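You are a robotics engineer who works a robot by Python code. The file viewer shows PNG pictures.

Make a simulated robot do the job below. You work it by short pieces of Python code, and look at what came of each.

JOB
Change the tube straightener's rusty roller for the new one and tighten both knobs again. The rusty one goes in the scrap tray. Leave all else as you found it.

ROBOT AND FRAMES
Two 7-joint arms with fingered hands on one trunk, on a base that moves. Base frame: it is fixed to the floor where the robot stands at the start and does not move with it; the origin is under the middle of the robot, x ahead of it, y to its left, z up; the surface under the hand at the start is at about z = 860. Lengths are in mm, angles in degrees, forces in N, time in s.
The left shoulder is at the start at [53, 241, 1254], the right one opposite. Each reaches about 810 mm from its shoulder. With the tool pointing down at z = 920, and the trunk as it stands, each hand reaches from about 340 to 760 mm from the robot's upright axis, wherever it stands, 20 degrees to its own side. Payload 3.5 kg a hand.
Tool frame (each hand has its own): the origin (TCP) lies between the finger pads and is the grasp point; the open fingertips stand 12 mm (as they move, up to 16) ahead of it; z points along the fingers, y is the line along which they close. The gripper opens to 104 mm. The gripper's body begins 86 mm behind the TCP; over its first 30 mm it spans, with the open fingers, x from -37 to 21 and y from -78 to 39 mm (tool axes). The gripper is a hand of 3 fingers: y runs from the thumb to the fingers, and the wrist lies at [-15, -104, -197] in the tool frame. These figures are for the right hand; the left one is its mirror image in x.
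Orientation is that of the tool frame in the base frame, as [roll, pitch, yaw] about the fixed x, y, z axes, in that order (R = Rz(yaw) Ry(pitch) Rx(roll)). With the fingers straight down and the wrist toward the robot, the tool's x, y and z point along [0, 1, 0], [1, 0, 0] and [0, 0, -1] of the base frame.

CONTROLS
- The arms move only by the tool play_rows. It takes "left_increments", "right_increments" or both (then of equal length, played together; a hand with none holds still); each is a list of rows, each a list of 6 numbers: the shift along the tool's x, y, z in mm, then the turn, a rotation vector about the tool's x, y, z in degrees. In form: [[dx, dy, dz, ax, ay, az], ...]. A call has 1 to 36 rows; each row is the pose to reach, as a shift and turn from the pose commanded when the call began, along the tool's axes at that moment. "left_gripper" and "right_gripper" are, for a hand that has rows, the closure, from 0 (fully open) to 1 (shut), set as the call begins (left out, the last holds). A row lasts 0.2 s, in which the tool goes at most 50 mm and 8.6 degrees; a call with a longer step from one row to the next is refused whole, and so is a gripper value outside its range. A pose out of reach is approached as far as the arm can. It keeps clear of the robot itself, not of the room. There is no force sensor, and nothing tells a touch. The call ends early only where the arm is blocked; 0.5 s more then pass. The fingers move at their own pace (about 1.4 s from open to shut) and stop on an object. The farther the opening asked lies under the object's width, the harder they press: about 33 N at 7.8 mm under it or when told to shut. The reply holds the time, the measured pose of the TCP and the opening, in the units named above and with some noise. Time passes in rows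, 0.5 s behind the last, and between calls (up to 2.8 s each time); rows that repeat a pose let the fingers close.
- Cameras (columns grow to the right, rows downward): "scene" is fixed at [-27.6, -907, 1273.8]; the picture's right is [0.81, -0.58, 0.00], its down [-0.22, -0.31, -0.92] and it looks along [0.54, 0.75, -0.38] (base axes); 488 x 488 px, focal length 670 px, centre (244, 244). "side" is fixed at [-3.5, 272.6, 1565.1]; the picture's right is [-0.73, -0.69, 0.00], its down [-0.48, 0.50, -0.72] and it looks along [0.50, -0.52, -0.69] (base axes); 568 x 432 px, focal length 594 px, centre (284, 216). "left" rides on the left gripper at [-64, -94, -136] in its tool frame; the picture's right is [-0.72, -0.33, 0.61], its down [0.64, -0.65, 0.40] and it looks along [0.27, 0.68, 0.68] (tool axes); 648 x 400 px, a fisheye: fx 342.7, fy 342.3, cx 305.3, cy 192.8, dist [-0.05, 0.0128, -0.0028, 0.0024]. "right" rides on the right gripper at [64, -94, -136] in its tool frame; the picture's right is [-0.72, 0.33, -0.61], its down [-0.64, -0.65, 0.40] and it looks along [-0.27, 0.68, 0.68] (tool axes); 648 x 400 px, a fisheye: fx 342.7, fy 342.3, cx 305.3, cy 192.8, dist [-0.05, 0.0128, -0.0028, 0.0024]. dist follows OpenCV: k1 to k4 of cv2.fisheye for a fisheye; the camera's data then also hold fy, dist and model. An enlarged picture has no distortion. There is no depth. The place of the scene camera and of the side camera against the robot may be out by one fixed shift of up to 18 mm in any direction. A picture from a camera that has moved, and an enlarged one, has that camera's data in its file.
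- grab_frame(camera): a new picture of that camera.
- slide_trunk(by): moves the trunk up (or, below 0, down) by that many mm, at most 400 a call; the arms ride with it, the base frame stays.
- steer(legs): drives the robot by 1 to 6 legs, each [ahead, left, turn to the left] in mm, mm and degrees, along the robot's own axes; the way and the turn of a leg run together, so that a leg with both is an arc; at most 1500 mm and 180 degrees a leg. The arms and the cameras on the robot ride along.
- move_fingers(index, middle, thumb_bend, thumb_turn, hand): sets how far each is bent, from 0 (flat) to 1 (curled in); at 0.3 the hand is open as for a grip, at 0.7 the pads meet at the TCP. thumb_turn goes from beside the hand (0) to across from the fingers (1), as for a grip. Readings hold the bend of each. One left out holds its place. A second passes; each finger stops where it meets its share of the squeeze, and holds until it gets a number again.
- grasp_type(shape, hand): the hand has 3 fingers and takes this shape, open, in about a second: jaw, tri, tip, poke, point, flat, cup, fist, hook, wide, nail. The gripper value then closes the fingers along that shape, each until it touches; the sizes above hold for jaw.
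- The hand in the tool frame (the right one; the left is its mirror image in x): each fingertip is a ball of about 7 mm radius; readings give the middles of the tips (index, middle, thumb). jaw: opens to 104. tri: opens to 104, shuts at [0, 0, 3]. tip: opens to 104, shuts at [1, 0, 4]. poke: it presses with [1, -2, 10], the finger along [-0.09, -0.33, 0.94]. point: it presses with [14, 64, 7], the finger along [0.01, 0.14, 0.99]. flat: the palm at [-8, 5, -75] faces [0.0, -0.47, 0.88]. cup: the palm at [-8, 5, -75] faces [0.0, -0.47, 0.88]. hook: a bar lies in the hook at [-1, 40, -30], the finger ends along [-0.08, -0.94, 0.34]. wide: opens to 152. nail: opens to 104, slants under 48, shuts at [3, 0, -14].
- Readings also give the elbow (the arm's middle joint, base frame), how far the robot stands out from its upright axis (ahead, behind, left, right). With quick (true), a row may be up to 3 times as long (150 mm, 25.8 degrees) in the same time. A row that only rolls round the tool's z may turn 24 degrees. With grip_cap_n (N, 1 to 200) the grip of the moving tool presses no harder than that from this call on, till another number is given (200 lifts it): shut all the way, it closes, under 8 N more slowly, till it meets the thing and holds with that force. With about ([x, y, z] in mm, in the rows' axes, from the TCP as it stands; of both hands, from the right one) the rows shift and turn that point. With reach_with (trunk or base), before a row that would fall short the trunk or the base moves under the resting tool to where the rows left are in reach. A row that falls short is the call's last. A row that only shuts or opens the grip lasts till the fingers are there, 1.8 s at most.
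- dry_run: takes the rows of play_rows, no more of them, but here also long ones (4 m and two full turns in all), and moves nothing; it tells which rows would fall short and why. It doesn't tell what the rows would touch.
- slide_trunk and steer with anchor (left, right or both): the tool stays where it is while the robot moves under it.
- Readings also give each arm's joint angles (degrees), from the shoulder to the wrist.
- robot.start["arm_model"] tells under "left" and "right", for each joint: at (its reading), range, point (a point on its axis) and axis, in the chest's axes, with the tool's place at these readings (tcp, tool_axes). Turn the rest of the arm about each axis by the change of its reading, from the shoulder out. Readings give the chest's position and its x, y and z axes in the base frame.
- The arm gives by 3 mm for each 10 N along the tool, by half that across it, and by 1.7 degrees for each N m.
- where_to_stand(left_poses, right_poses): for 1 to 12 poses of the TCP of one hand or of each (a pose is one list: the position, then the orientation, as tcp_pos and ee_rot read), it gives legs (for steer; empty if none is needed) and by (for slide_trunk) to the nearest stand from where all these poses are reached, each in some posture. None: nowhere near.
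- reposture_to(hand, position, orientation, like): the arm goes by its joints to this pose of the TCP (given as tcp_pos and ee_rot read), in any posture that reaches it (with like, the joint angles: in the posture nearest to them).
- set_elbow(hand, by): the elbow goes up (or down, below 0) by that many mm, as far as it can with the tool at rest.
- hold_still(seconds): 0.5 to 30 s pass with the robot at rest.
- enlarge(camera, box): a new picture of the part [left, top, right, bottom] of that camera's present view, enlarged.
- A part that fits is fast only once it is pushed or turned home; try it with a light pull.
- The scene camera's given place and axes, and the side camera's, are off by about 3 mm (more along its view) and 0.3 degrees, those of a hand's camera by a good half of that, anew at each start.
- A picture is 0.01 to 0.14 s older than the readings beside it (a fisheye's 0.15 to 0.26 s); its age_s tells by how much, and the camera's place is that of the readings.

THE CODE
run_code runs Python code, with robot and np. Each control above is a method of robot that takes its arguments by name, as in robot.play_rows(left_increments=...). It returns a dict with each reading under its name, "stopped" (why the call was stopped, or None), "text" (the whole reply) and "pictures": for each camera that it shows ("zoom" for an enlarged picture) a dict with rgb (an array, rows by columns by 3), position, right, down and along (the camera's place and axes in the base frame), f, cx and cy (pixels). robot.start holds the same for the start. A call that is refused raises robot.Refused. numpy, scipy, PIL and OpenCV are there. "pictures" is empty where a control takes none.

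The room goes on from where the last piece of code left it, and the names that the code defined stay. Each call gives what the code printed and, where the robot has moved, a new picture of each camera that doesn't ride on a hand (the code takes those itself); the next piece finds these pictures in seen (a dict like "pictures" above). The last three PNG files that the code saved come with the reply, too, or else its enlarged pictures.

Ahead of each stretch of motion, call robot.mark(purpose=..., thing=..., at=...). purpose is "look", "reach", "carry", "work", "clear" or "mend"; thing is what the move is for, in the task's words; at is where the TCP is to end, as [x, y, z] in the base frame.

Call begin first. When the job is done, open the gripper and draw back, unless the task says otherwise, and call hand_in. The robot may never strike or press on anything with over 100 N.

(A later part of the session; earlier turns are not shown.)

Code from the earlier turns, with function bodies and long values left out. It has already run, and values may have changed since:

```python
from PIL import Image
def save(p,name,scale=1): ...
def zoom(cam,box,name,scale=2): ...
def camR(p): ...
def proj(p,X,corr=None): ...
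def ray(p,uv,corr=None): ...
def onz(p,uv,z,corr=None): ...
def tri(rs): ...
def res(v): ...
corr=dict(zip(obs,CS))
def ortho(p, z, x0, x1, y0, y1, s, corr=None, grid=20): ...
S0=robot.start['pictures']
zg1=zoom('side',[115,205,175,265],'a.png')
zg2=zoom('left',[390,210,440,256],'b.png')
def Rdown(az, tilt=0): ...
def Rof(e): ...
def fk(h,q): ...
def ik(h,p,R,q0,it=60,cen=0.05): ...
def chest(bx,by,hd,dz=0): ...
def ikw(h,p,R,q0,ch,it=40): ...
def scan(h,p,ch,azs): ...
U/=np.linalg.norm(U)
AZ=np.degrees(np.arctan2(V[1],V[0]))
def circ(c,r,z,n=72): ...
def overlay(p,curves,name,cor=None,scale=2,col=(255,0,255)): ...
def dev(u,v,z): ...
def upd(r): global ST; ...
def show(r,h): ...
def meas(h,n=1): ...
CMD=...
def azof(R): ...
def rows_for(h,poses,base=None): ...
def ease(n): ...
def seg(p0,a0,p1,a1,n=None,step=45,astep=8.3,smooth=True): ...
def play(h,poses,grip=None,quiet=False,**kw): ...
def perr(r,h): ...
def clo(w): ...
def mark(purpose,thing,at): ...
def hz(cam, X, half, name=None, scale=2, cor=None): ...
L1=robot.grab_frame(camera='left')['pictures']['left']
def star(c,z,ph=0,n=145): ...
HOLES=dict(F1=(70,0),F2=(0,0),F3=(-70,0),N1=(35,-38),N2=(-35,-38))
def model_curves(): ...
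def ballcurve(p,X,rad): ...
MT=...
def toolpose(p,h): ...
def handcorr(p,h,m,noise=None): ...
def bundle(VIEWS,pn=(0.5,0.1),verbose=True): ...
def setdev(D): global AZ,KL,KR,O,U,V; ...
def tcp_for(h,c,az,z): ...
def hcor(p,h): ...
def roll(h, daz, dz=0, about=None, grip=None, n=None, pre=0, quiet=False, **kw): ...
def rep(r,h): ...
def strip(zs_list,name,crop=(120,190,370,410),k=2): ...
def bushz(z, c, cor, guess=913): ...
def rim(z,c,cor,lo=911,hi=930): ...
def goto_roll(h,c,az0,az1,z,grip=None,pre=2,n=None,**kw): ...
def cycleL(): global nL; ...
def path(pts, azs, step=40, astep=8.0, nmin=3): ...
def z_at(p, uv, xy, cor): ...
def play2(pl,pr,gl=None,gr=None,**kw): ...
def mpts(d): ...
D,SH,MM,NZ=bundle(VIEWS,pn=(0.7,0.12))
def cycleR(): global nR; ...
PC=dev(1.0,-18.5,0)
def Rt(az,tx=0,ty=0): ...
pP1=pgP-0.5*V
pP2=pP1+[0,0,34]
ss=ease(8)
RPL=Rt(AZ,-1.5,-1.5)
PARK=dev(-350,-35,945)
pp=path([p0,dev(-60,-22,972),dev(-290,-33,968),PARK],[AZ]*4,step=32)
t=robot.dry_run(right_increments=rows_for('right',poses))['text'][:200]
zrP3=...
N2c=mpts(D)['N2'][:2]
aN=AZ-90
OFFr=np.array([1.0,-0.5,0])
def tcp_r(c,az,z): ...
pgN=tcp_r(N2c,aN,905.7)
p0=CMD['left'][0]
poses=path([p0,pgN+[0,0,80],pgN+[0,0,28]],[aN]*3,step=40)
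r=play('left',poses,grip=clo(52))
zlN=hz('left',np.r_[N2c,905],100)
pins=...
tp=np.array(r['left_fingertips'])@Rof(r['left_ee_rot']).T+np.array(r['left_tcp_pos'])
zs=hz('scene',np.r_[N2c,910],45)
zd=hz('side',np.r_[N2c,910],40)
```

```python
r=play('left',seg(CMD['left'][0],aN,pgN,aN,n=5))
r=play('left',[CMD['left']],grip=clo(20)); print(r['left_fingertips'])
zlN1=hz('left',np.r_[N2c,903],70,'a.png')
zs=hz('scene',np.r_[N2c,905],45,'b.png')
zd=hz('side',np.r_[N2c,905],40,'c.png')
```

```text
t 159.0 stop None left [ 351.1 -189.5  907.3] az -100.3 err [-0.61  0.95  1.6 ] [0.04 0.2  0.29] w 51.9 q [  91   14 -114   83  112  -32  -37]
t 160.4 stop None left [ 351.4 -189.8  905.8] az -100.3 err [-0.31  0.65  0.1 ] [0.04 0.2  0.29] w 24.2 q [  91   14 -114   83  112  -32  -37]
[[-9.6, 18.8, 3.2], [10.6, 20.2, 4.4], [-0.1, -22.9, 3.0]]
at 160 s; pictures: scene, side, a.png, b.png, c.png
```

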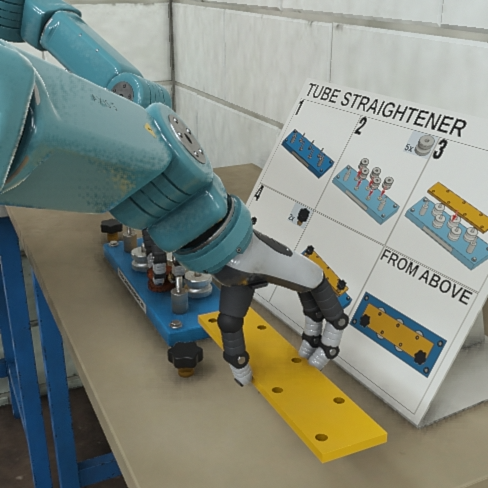

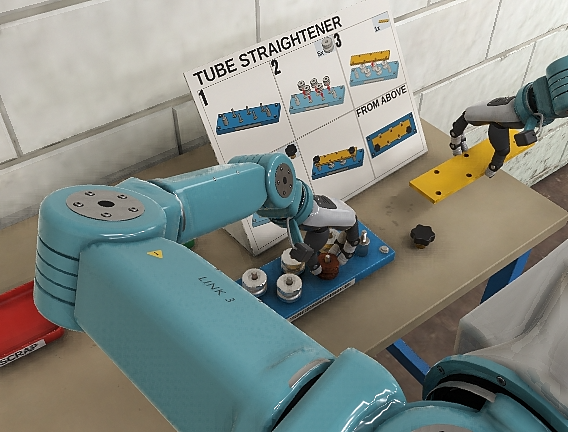

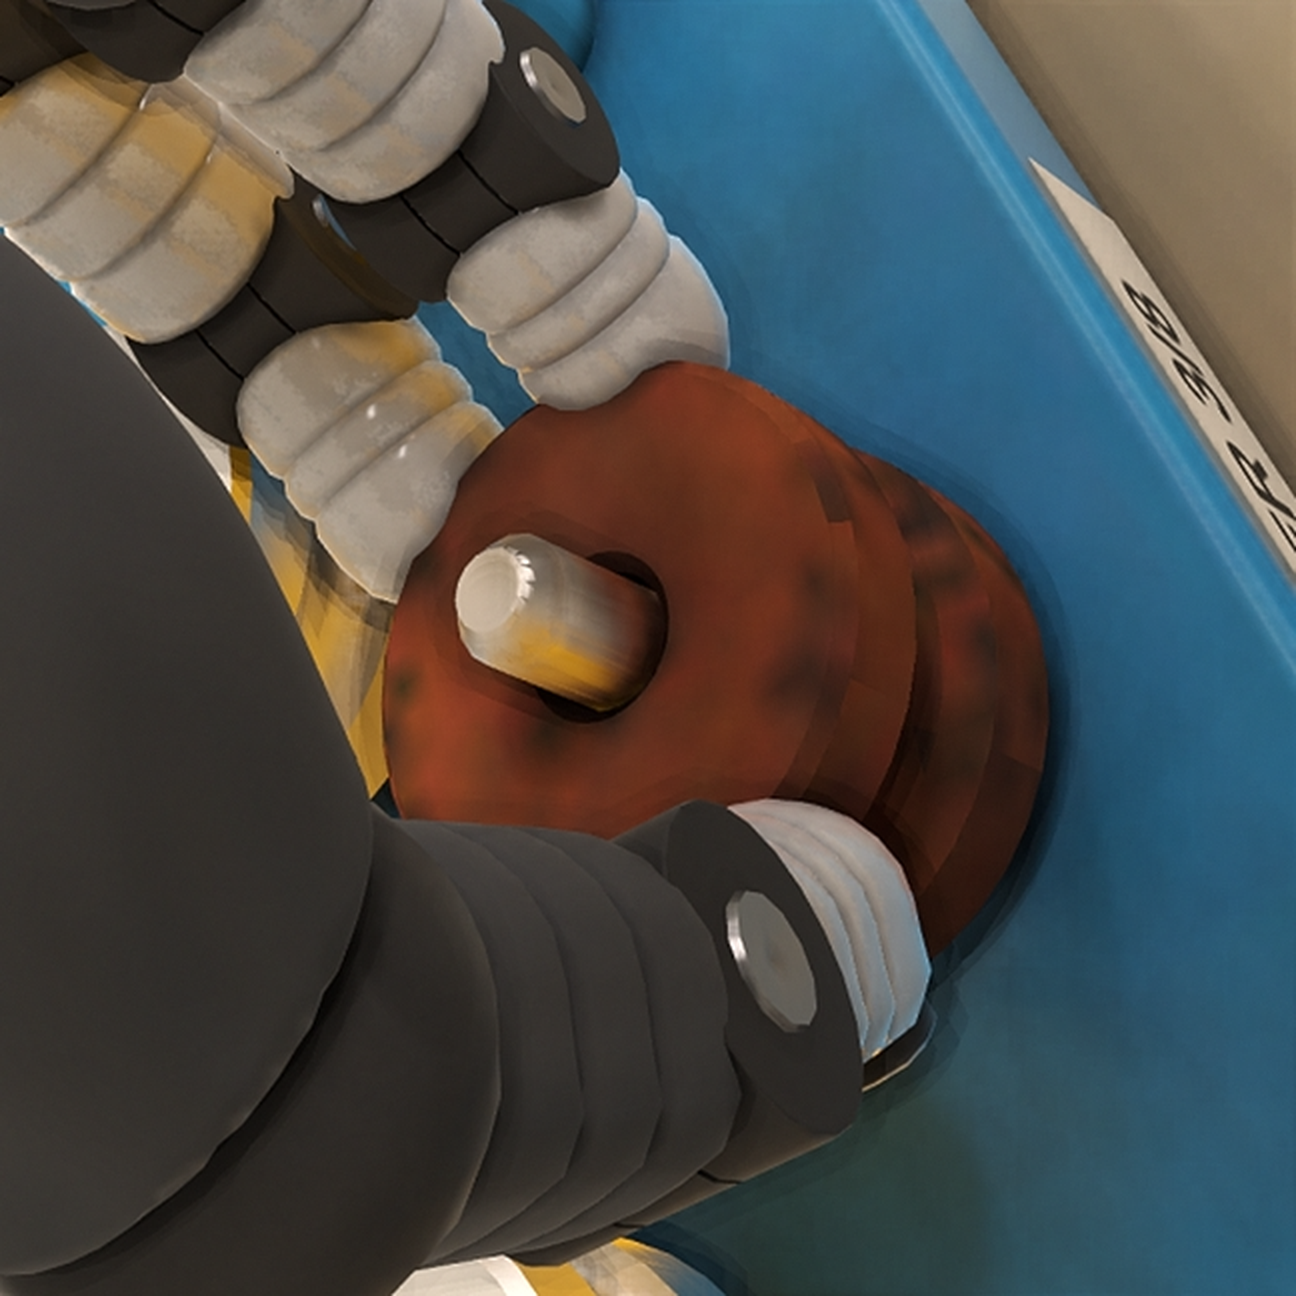

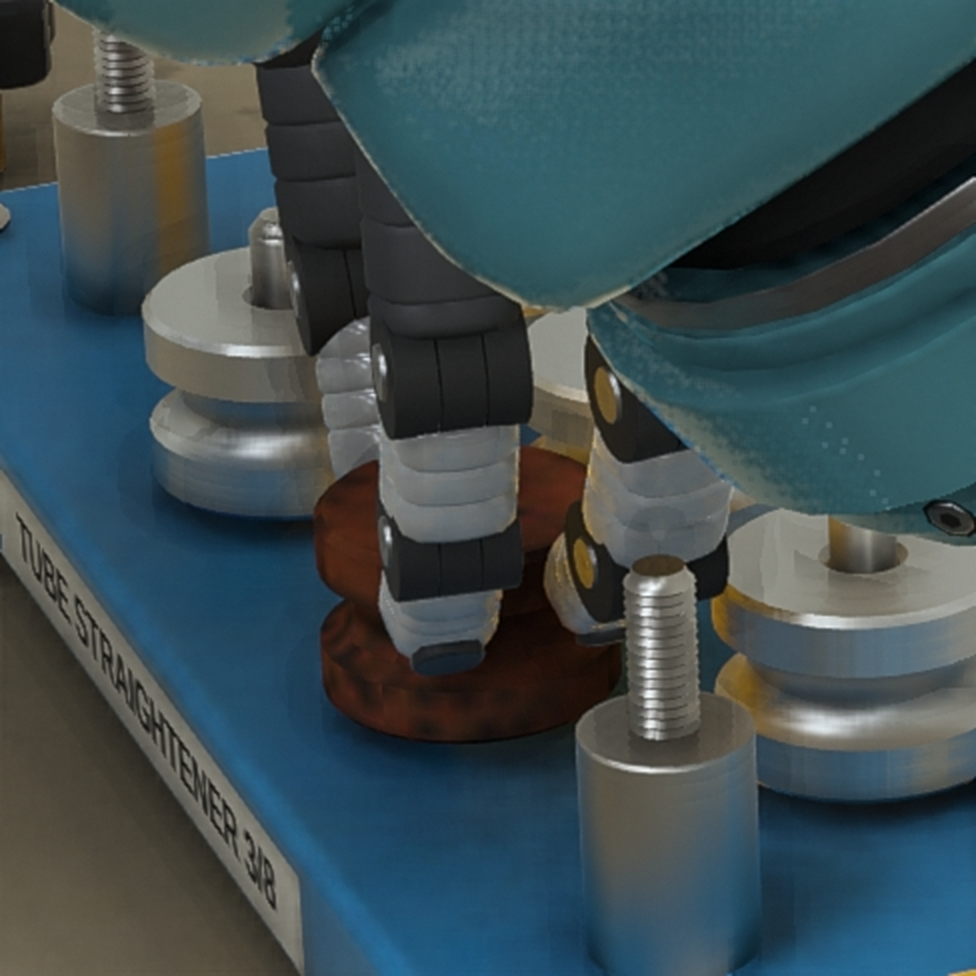

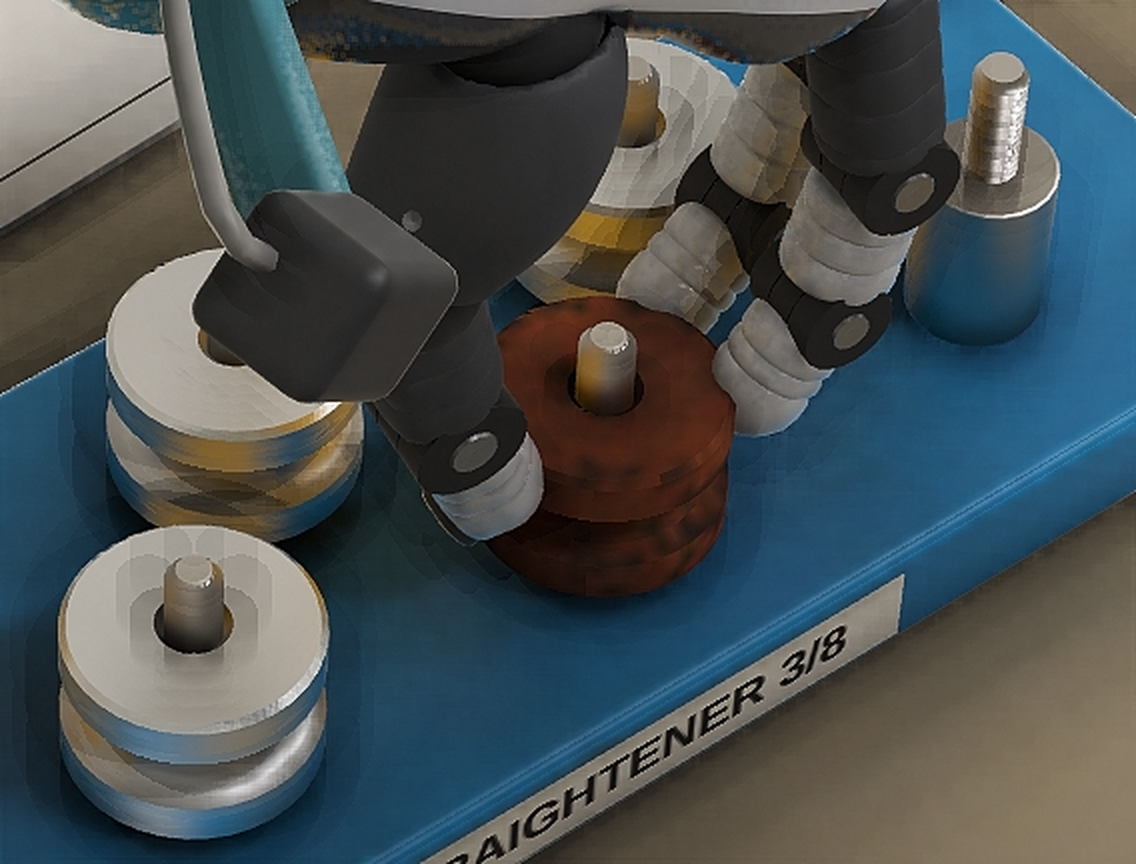

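```python
RED=np.array([615,197,0.])
mark('carry','rusty roller',RED+[0,0,890])
r=play('left',seg(pgN,aN,pgN+[0,0,46],aN,n=9)); print(r['left_fingertips'])
zlN2=hz('left',np.r_[N2c,940],70,'a.png')
zsN2=hz('scene',np.r_[N2c,915],45,'b.png')
zdN2=hz('side',np.r_[N2c,920],40,'c.png')
```

```text
t 162.7 stop None left [ 350.2 -191.4  953.2] az -100.3 err [-1.51 -0.95  1.5 ] [0.04 0.2  0.29] w 25.1 q [  97   16 -113   87  114  -34  -33]
[[-5.4, 19.1, 3.6], [12.1, 18.8, 3.8], [-0.7, -21.9, 2.7]]
at 163 s; pictures: scene, side, a.png, b.png, c.png
```

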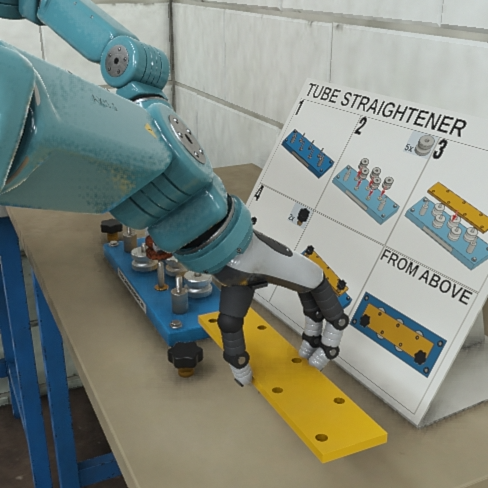

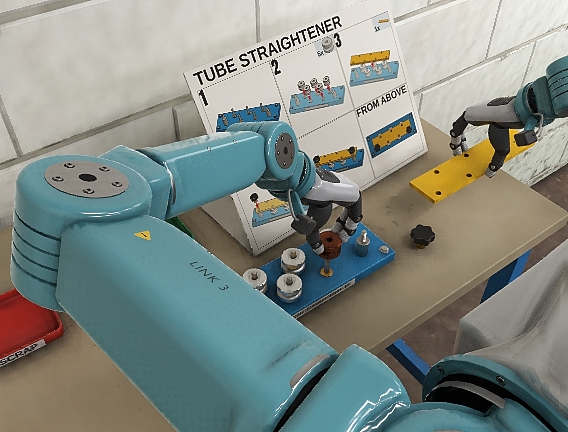

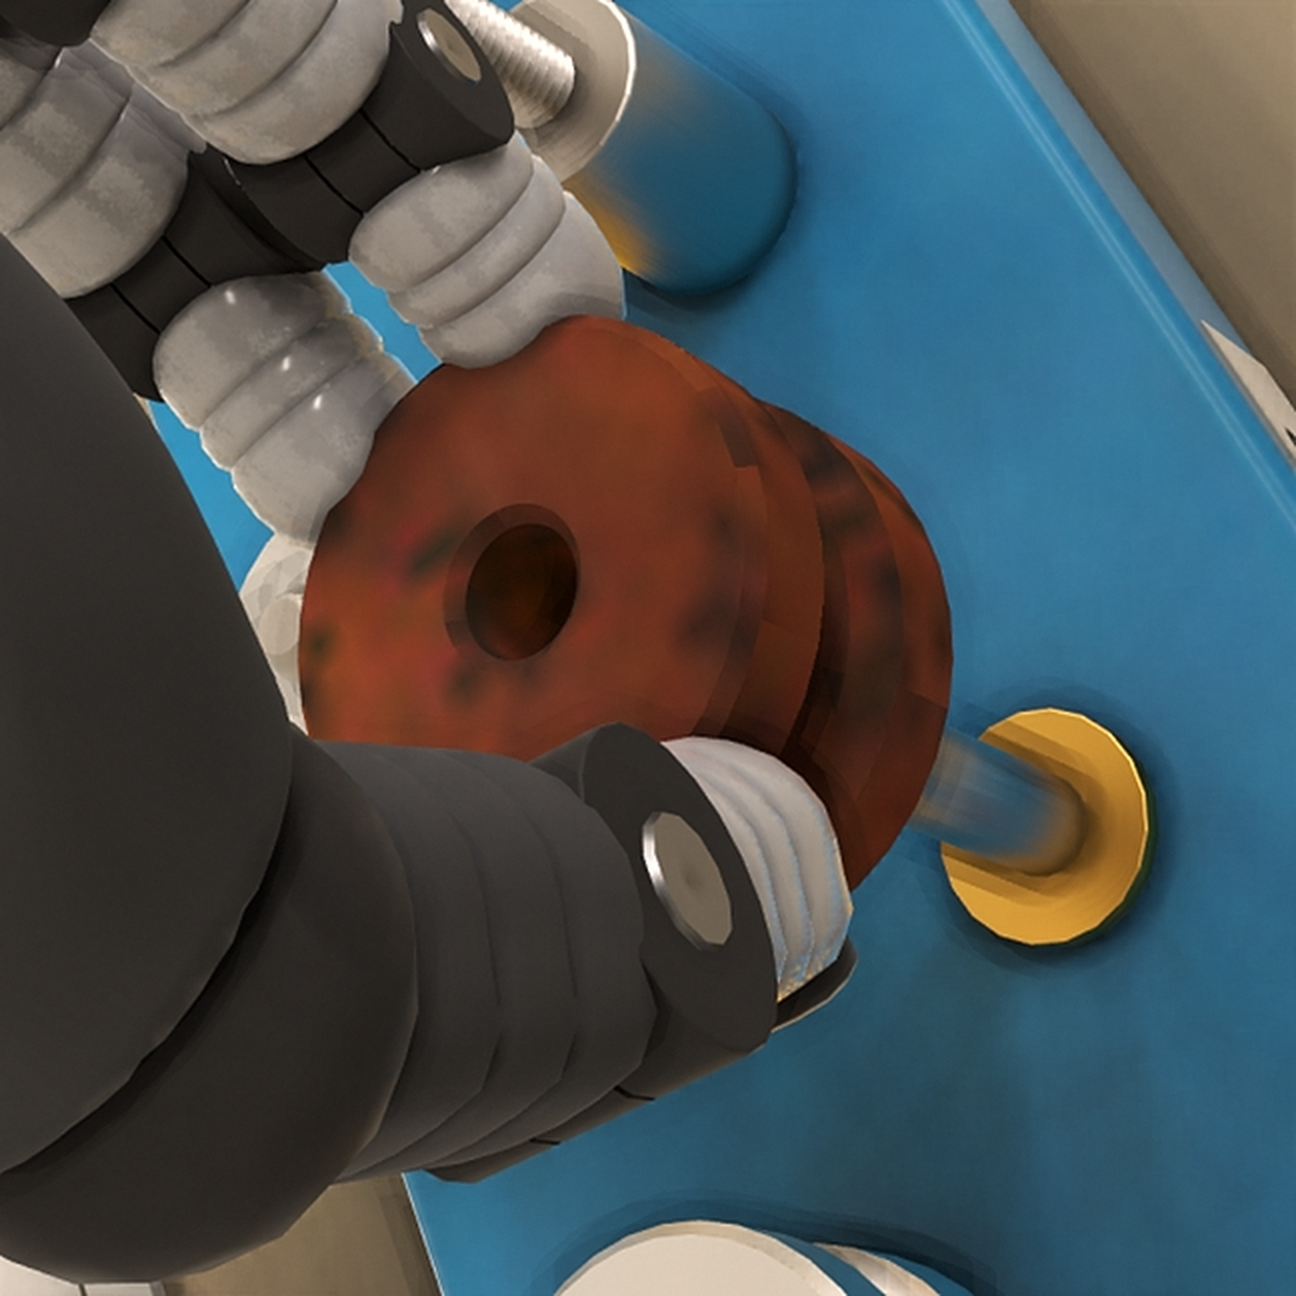

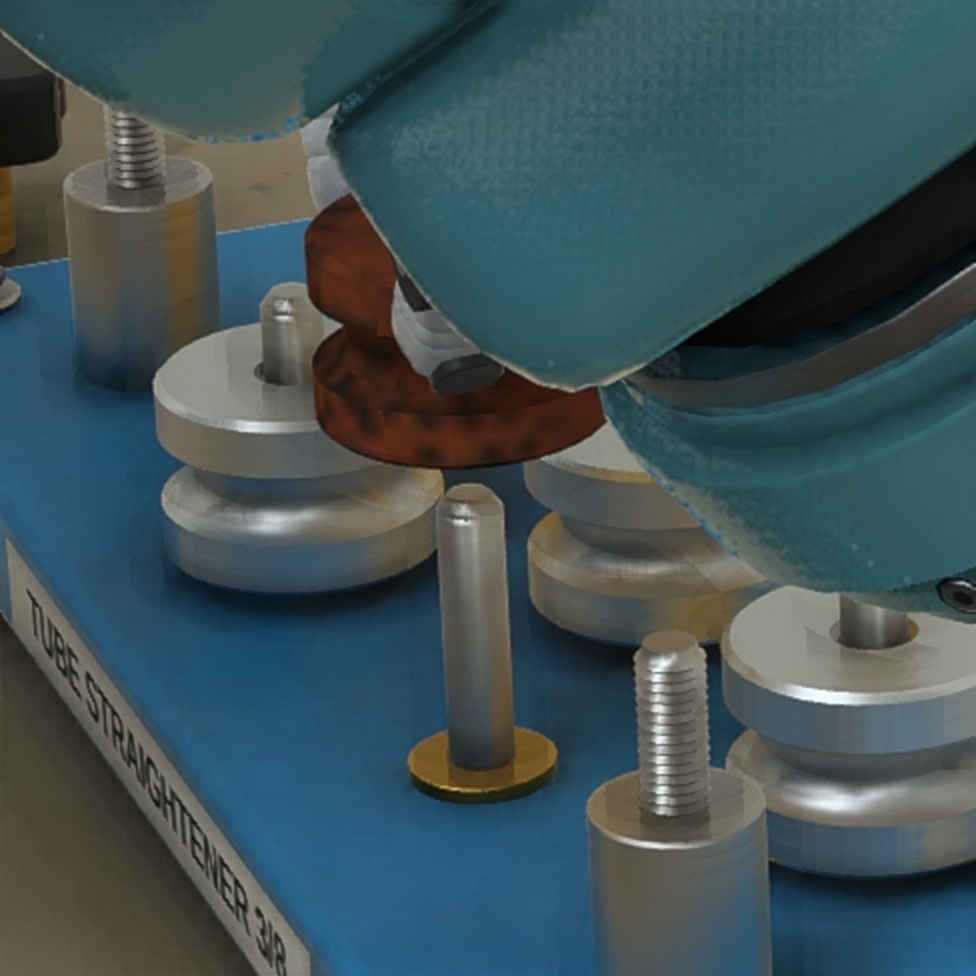

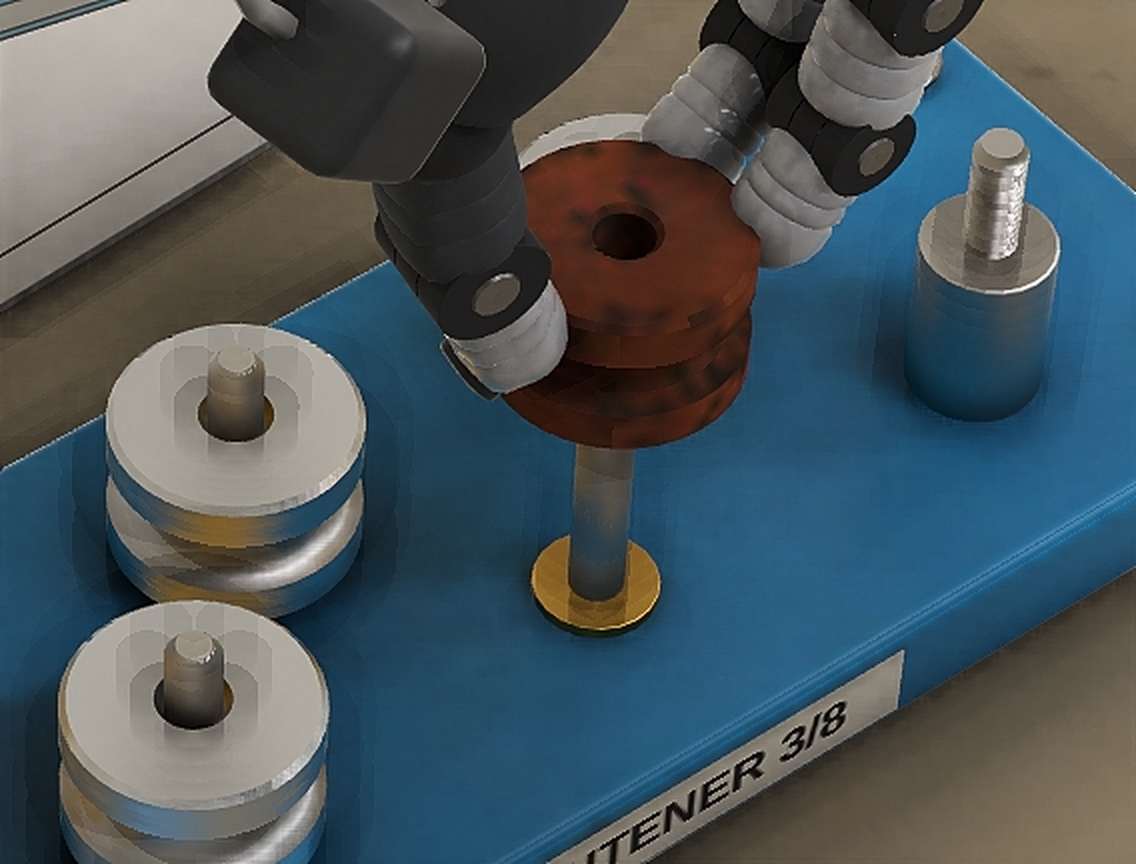

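```python
NEW,e=tri([ray(zg1,(537/2,388/2),corr['side']),ray(zg2,(594/2,616/2),handcorr(zg2,'left',MM['left'],NZ[0]))]); print(NEW,e)
ims=[ortho(L1,879,520,720,90,300,2.5,handcorr(L1,'left',MM['left'],NZ[4]),20),ortho(S0['scene'],879,520,720,90,300,2.5,corr['scene'],20)]
Image.fromarray(np.hstack(ims)).save('a.png')
RED=np.array([620,193,0.]); aT=-15
p0=CMD['left'][0]
pRed=tcp_r(RED,aT,888.0)
poses=path([p0,p0+[0,0,30],np.r_[pRed[:2],975],pRed+[0,0,8]],[aN,aN+3,aT,aT],step=45)
print(len(poses),robot.dry_run(left_increments=rows_for('left',poses+[(pRed,Rdown(aT))]+[(pRed+[0,0,60],Rdown(aT)),(tcp_r(NEW,aT,950),Rdown(aT)),(tcp_r(NEW,aT,888),Rdown(aT))]))['text'][:400])
```

```text
[615.43 -48.49 888.55] [np.float64(0.37410722311114947), np.float64(0.3741072231112036)]
16 every row is in reach
left fingertips at the last pose, as now bent (base frame): [[632.0, -59.0, 884.0], [637.0, -42.0, 884.0], [594.0, -44.0, 885.0]]
at 163 s; pictures: scene, side, a.png
```

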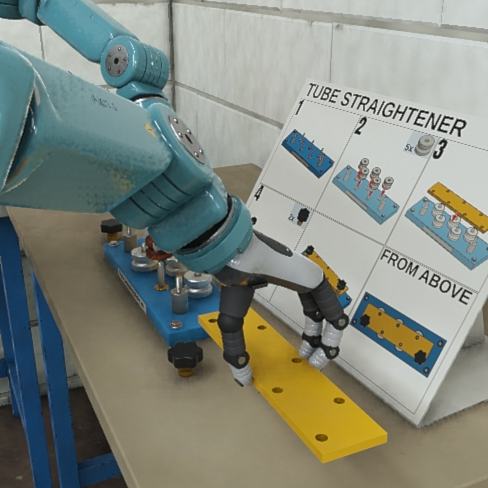

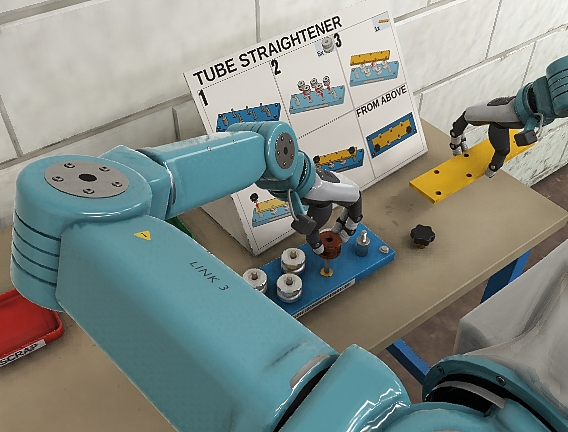

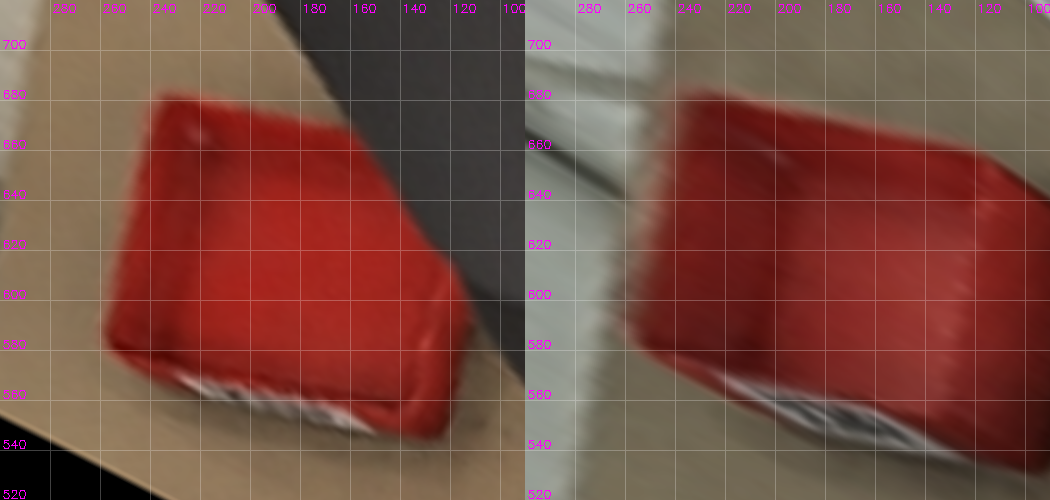

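```python
RED=np.array([617,186,0.]); pRed=tcp_r(RED,aT,888.6)
mark('carry','rusty roller',pRed)
poses=path([p0,p0+[0,0,30],np.r_[pRed[:2],985],pRed+[0,0,5]],[aN,aN+3,aT,aT],step=40)+[(pRed+[0,0,2],Rdown(aT)),(pRed,Rdown(aT))]
r=play('left',poses); print(r['left_fingertips'],r['chest position']); rep(r,'right')
zl=hz('left',RED+[0,0,875],150,'a.png')
zd=hz('side',RED+[0,0,875],50,'b.png')
```

```text
t 167.1 stop None left [615.4 184.7 889.7] az -14.8 err [-1.82 -0.2   1.1 ] [0.24 0.14 0.2 ] w 25.0 q [  88   41 -118   56   94  -25   15]
[[-5.4, 19.1, 3.6], [12.1, 18.8, 3.8], [-0.2, -22.5, 2.9]] [-50.4, -76.7, 1258.4]
t 167.1 stop None right [ 298.1 -499.6  944.8] az -10.6 err [ 0.61  0.65 -0.2 ] [ 0.06 -0.21  0.01] w 45.6 q [ 103   77 -123  122   37  -47   69] tips [  7.5  32.    3.8 -11.1  31.2   3.7  -0.1 -33.3   3. ]
at 167 s; pictures: scene, side, a.png, b.png
```

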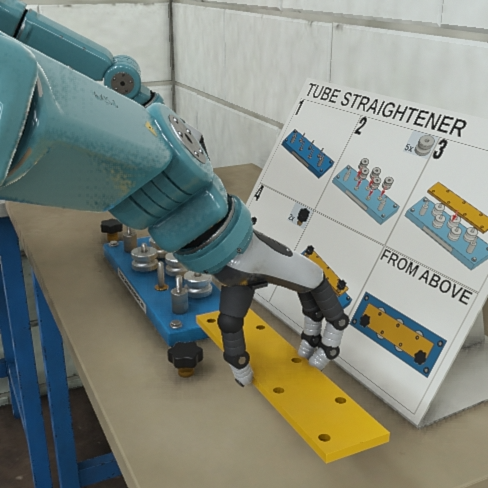

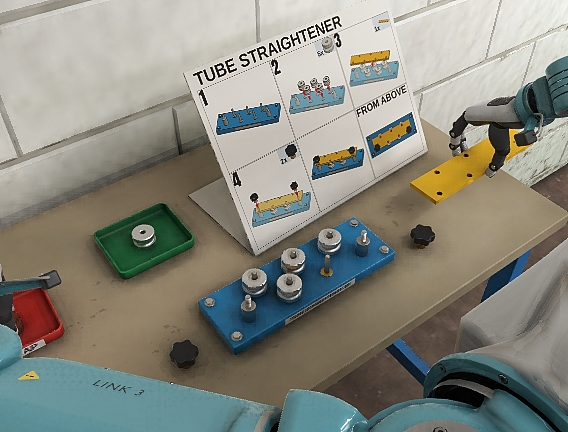

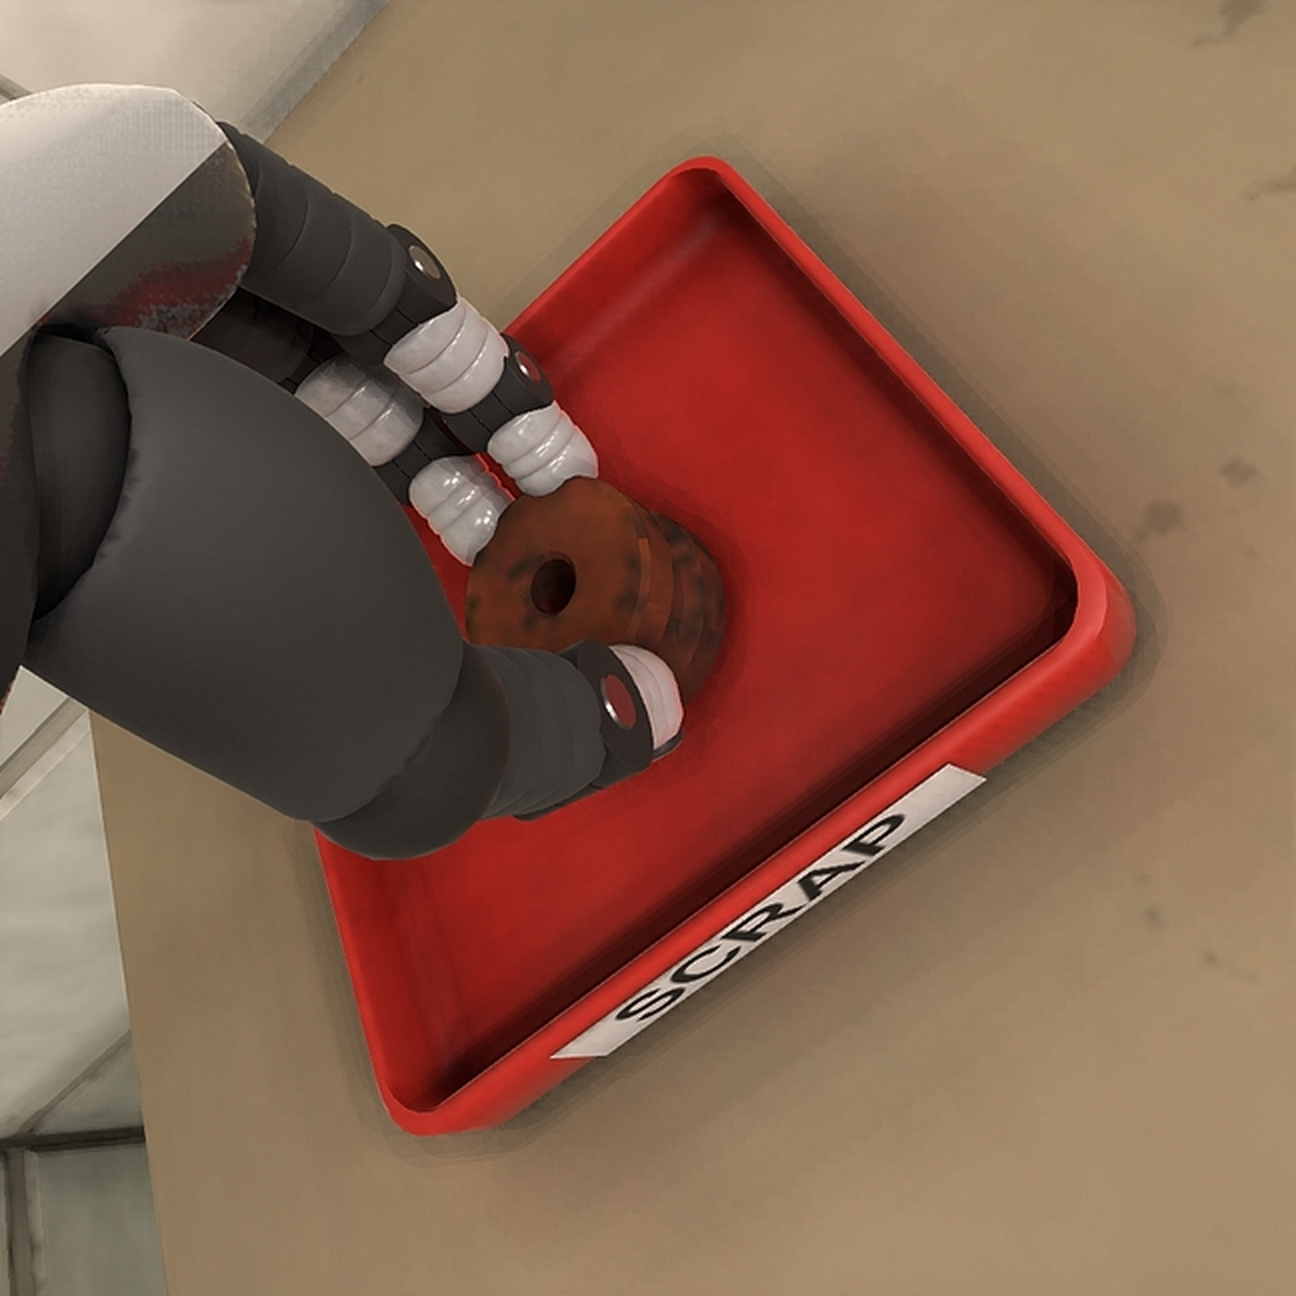

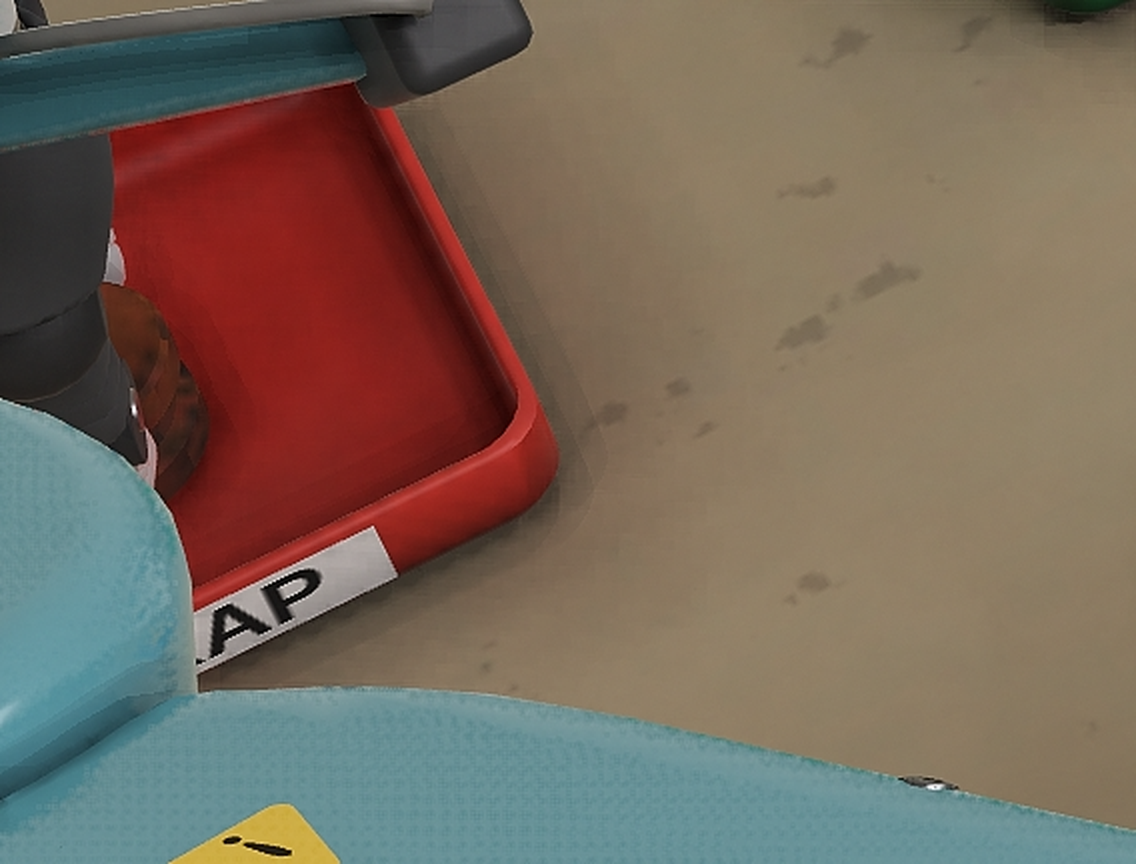

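```python
zrP4=hz('right',PARK+40*U-[0,0,15],130)
aG=-20
pgG=tcp_r(NEW,aG,889.0)
mark('clear','rusty roller',pRed+[0,0,40])
r=play('left',[(pRed+[0,0,0.2*i],Rdown(aT)) for i in (1,2,3)]+[(pRed+[0,0,5],Rdown(aT)),(pRed+[0,0,16],Rdown(aT))],grip=clo(52))
zl=hz('left',RED+[0,0,875],80)
mark('reach','new roller',pgG)
p0=CMD['left'][0]
poses=path([p0,pRed+[0,0,65],pgG+[0,0,65],pgG+[0,0,26]],[aT,aT,aG,aG],step=40)
poses+=[(pgG+[0,0,25],Rdown(aG))]
r=play('left',poses); rep(r,'right')
zlG=hz('left',NEW,90); overlay(zlG,[circ(NEW,17,NEW[2]),circ(NEW,5.3,NEW[2]),circ(NEW,18,NEW[2]-23)],'a.png',hcor(zlG,'left'))
zrP5=hz('right',PARK+40*U-[0,0,15],130)
Image.fromarray(np.vstack([np.hstack([zrP3['rgb'],zrP5['rgb']]),np.hstack([zl['rgb'],zrP4['rgb']])]).astype(np.uint8)).save('b.png')
print([(z['cx'],z['cy'],z['f']) for z in (zrP3,zrP4,zrP5)])
```

```text
t 169.7 stop None left [615.4 185.2 904.7] az -14.8 err [-1.82  0.3   0.1 ] [0.24 0.14 0.2 ] w 51.7 q [  92   42 -120   59   95  -26   17]
t 172.2 stop None left [616.7 -50.3 915.9] az -19.6 err [ 1.14 -0.7   1.9 ] [-0.22 -0.03  0.4 ] w 51.7 q [  93   14 -122   49   85  -32   40]
t 172.2 stop None right [ 298.1 -499.7  944.9] az -10.6 err [ 0.61  0.55 -0.1 ] [ 0.06 -0.21  0.01] w 45.8 q [ 104   78 -123  122   38  -48   68] tips [  6.4  31.4   4.5 -11.9  32.1   3.7   0.8 -33.6   2.9]
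[(556.4, 243.3, 658.1), (556.2, 246.1, 658.7), (556.2, 246.1, 658.7)]
at 172 s; pictures: scene, side, a.png, b.png
```

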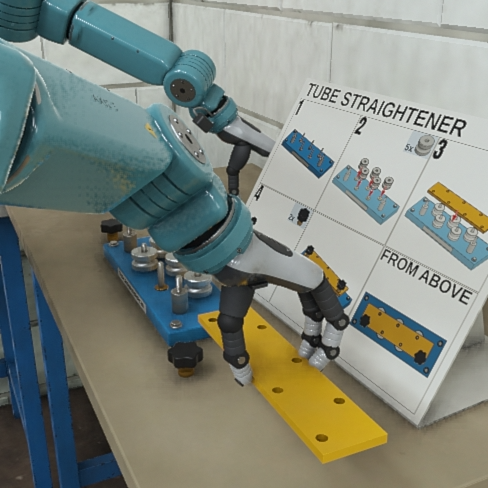

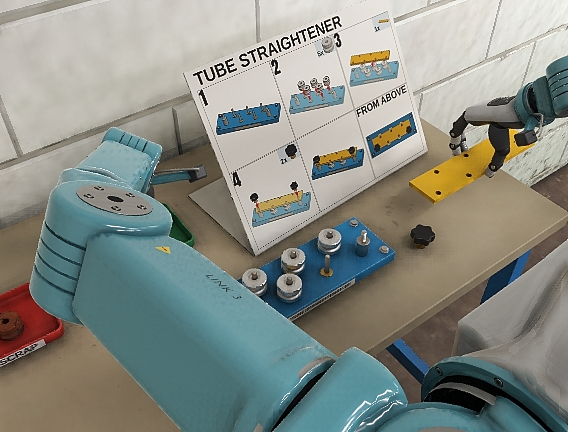

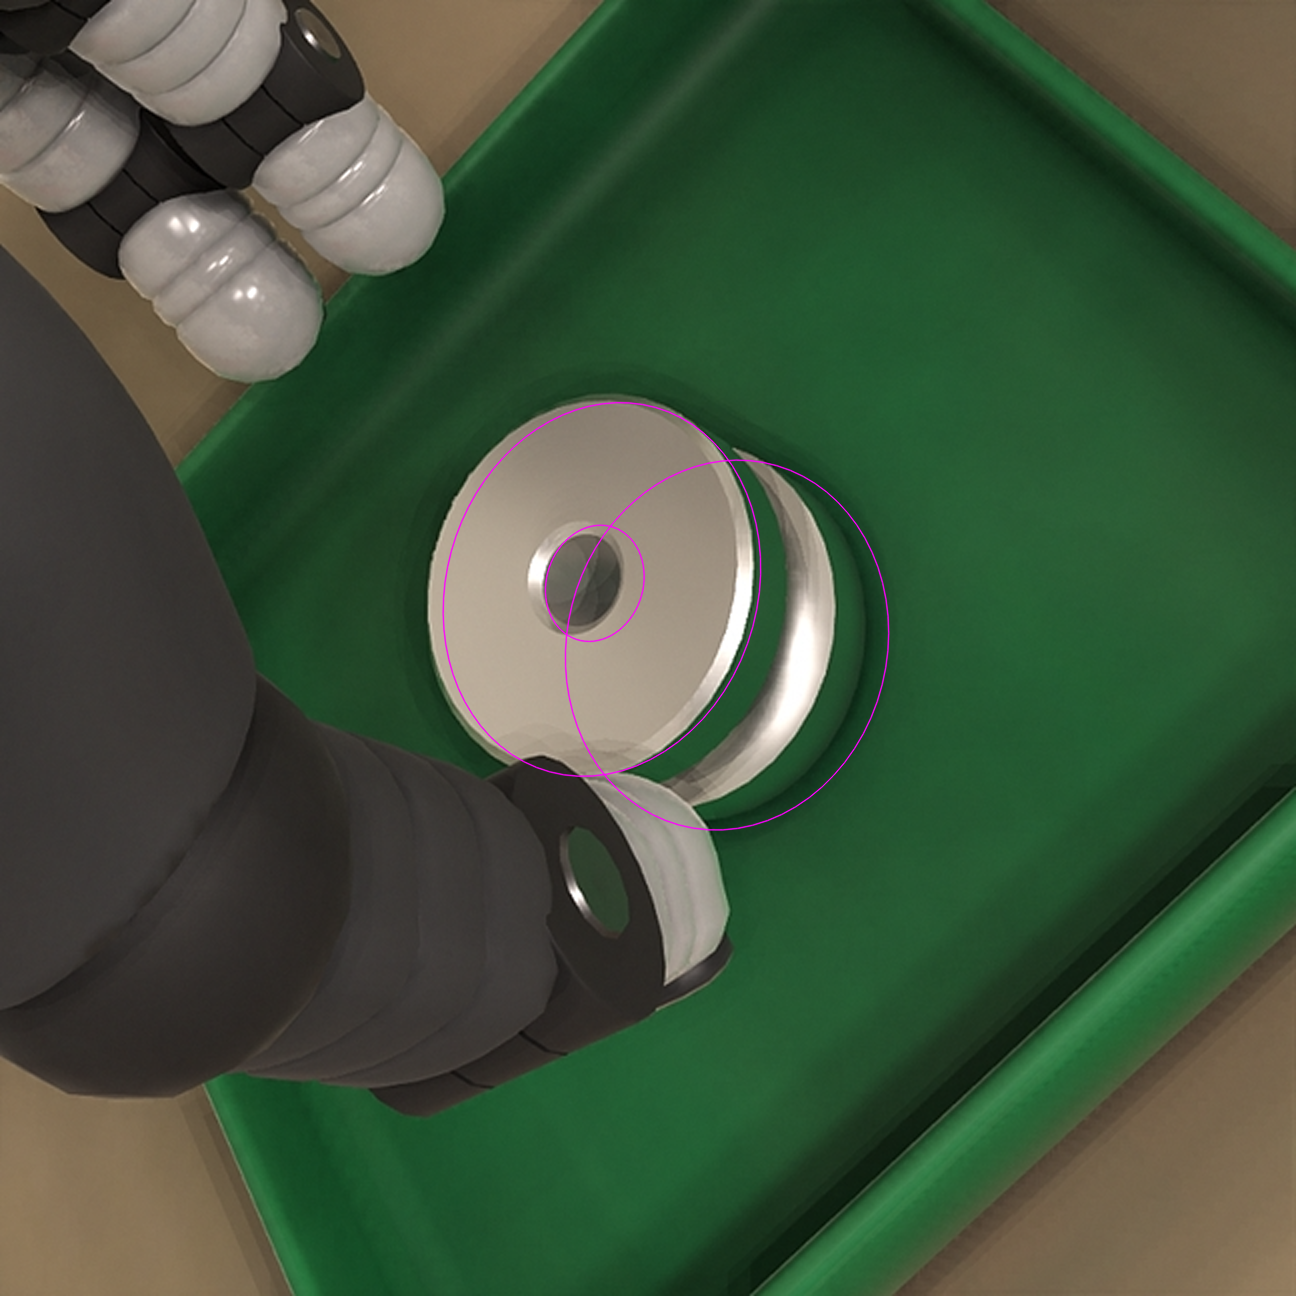

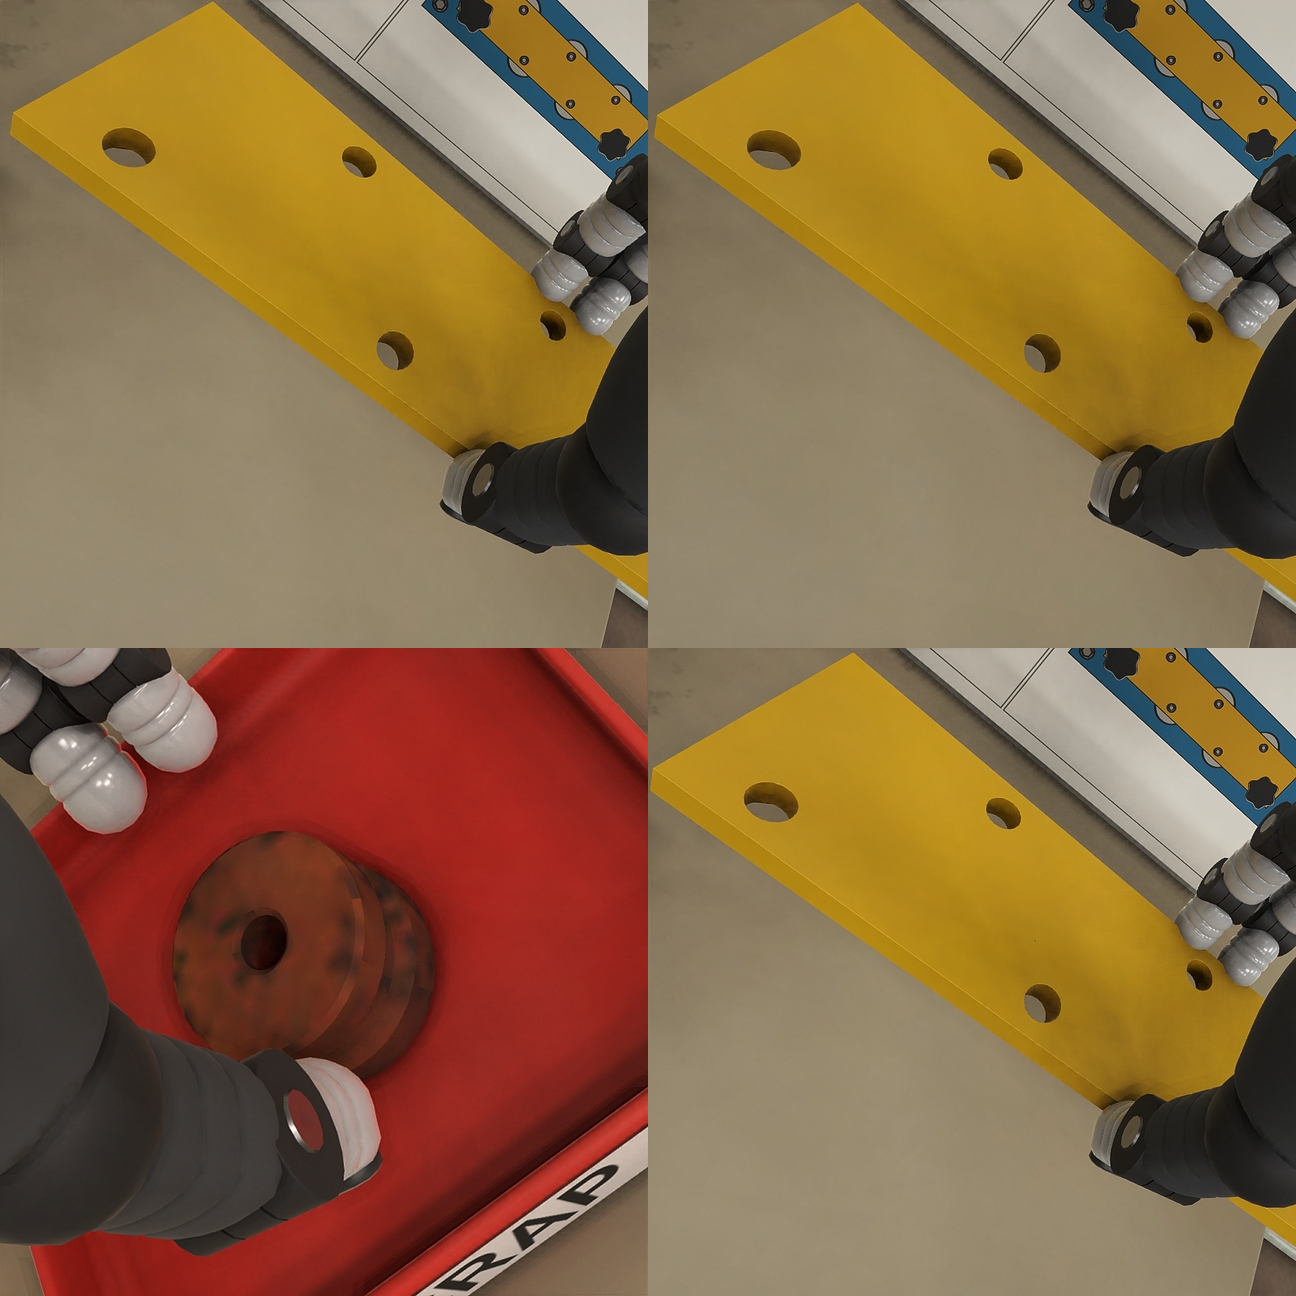

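```python
def withpose(p,h,tp,Rt_):
    q=dict(p); Rc=Rt_@MT[h][1]; q['position']=tp+Rt_@MT[h][0]; q['right'],q['down'],q['along']=Rc.T; return q
print(toolpose(zlG,'left')[0],CMD['left'][0])
for nm,pp in (('read',zlG),('cmd',withpose(zlG,'left',CMD['left'][0]+[0,0,.7],CMD['left'][1]))):
    rr=ray(pp,(576/2,577/2),hcor(pp,'left'))
    print(nm,tri([ray(zg1,(537/2,388/2),corr['side']),rr]),tri([ray(zg2,(594/2,616/2),handcorr(zg2,'left',MM['left'],NZ[0])),rr]), onz(pp,(576/2,577/2),887,hcor(pp,'left')))
# the same measure for the rusty roller at the hover and in the grip
for pp,uv in ((zlN,(611,589)),(zlN1,(600,637))):
    tp_,R_=toolpose(pp,'left'); X=onz(pp,np.array(uv)/2,903.5,hcor(pp,'left')); print(X,R_.T@(X-tp_))
tp_,R_=toolpose(zlG,'left'); X=onz(zlG,(576/2,577/2),887,hcor(zlG,'left')); print(R_.T@(X-tp_))
```

```text
[616.6  -50.05 914.78] [615.56 -49.6  914.  ]
read (array([615.68, -48.25, 889.27]), [np.float64(1.033521698051757), np.float64(1.0335216980514883)]) (array([610.72, -49.51, 898.12]), [np.float64(0.11289549208915661), np.float64(0.11289549208921575)]) [618.46 -47.42 887.  ]
cmd (array([614.36, -47.79, 890.19]), [np.float64(0.672312730352147), np.float64(0.6723127303521776)]) (array([612.57, -48.63, 894.21]), [np.float64(0.3688111232121247), np.float64(0.3688111232122951)]) [617.36 -46.92 887.  ]
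[ 351.98 -187.56  903.5 ] [-0.63 -4.89 30.81]
[ 354.34 -190.47  903.5 ] [2.88 0.22 1.44]
[ 3.16  0.81 27.77]
at 172 s; pictures: none, as the robot has not moved
```

```python
pgG=np.r_[CMD['left'][0][:2]+[0.3,0.2],888.8]
mark('reach','new roller',pgG)
r=play('left',seg(CMD['left'][0],aG,pgG,aG,n=5))
r=play('left',[CMD['left']],grip=clo(20)); print(r['left_fingertips'])
zlG1=hz('left',np.r_[pgG[:2],886.5],70,'a.png')
tp_,R_=toolpose(zlG1,'left'); print(tp_,zlG1['cx'],zlG1['cy'],zlG1['f'],zlN1['cx'],zlN1['cy'],zlN1['f'])
```

```text
t 173.6 stop None left [613.6 -49.9 890.4] az -19.7 err [-2.26 -0.5   1.6 ] [-0.22 -0.03  0.3 ] w 51.7 q [  89   12 -121   45   85  -30   38]
t 175.0 stop None left [613.6 -49.5 890. ] az -19.7 err [-2.26 -0.1   1.2 ] [-0.13 -0.06  0.3 ] w 26.1 q [  89   12 -121   45   85  -30   39]
[[-5.9, 19.3, 3.0], [10.5, 19.8, 4.1], [-0.3, -22.3, 3.3]]
[614.98 -49.89 887.75] 263.4 20.6 1454.8 263.2 12.1 1450.4
at 175 s; pictures: scene, side, a.png
```

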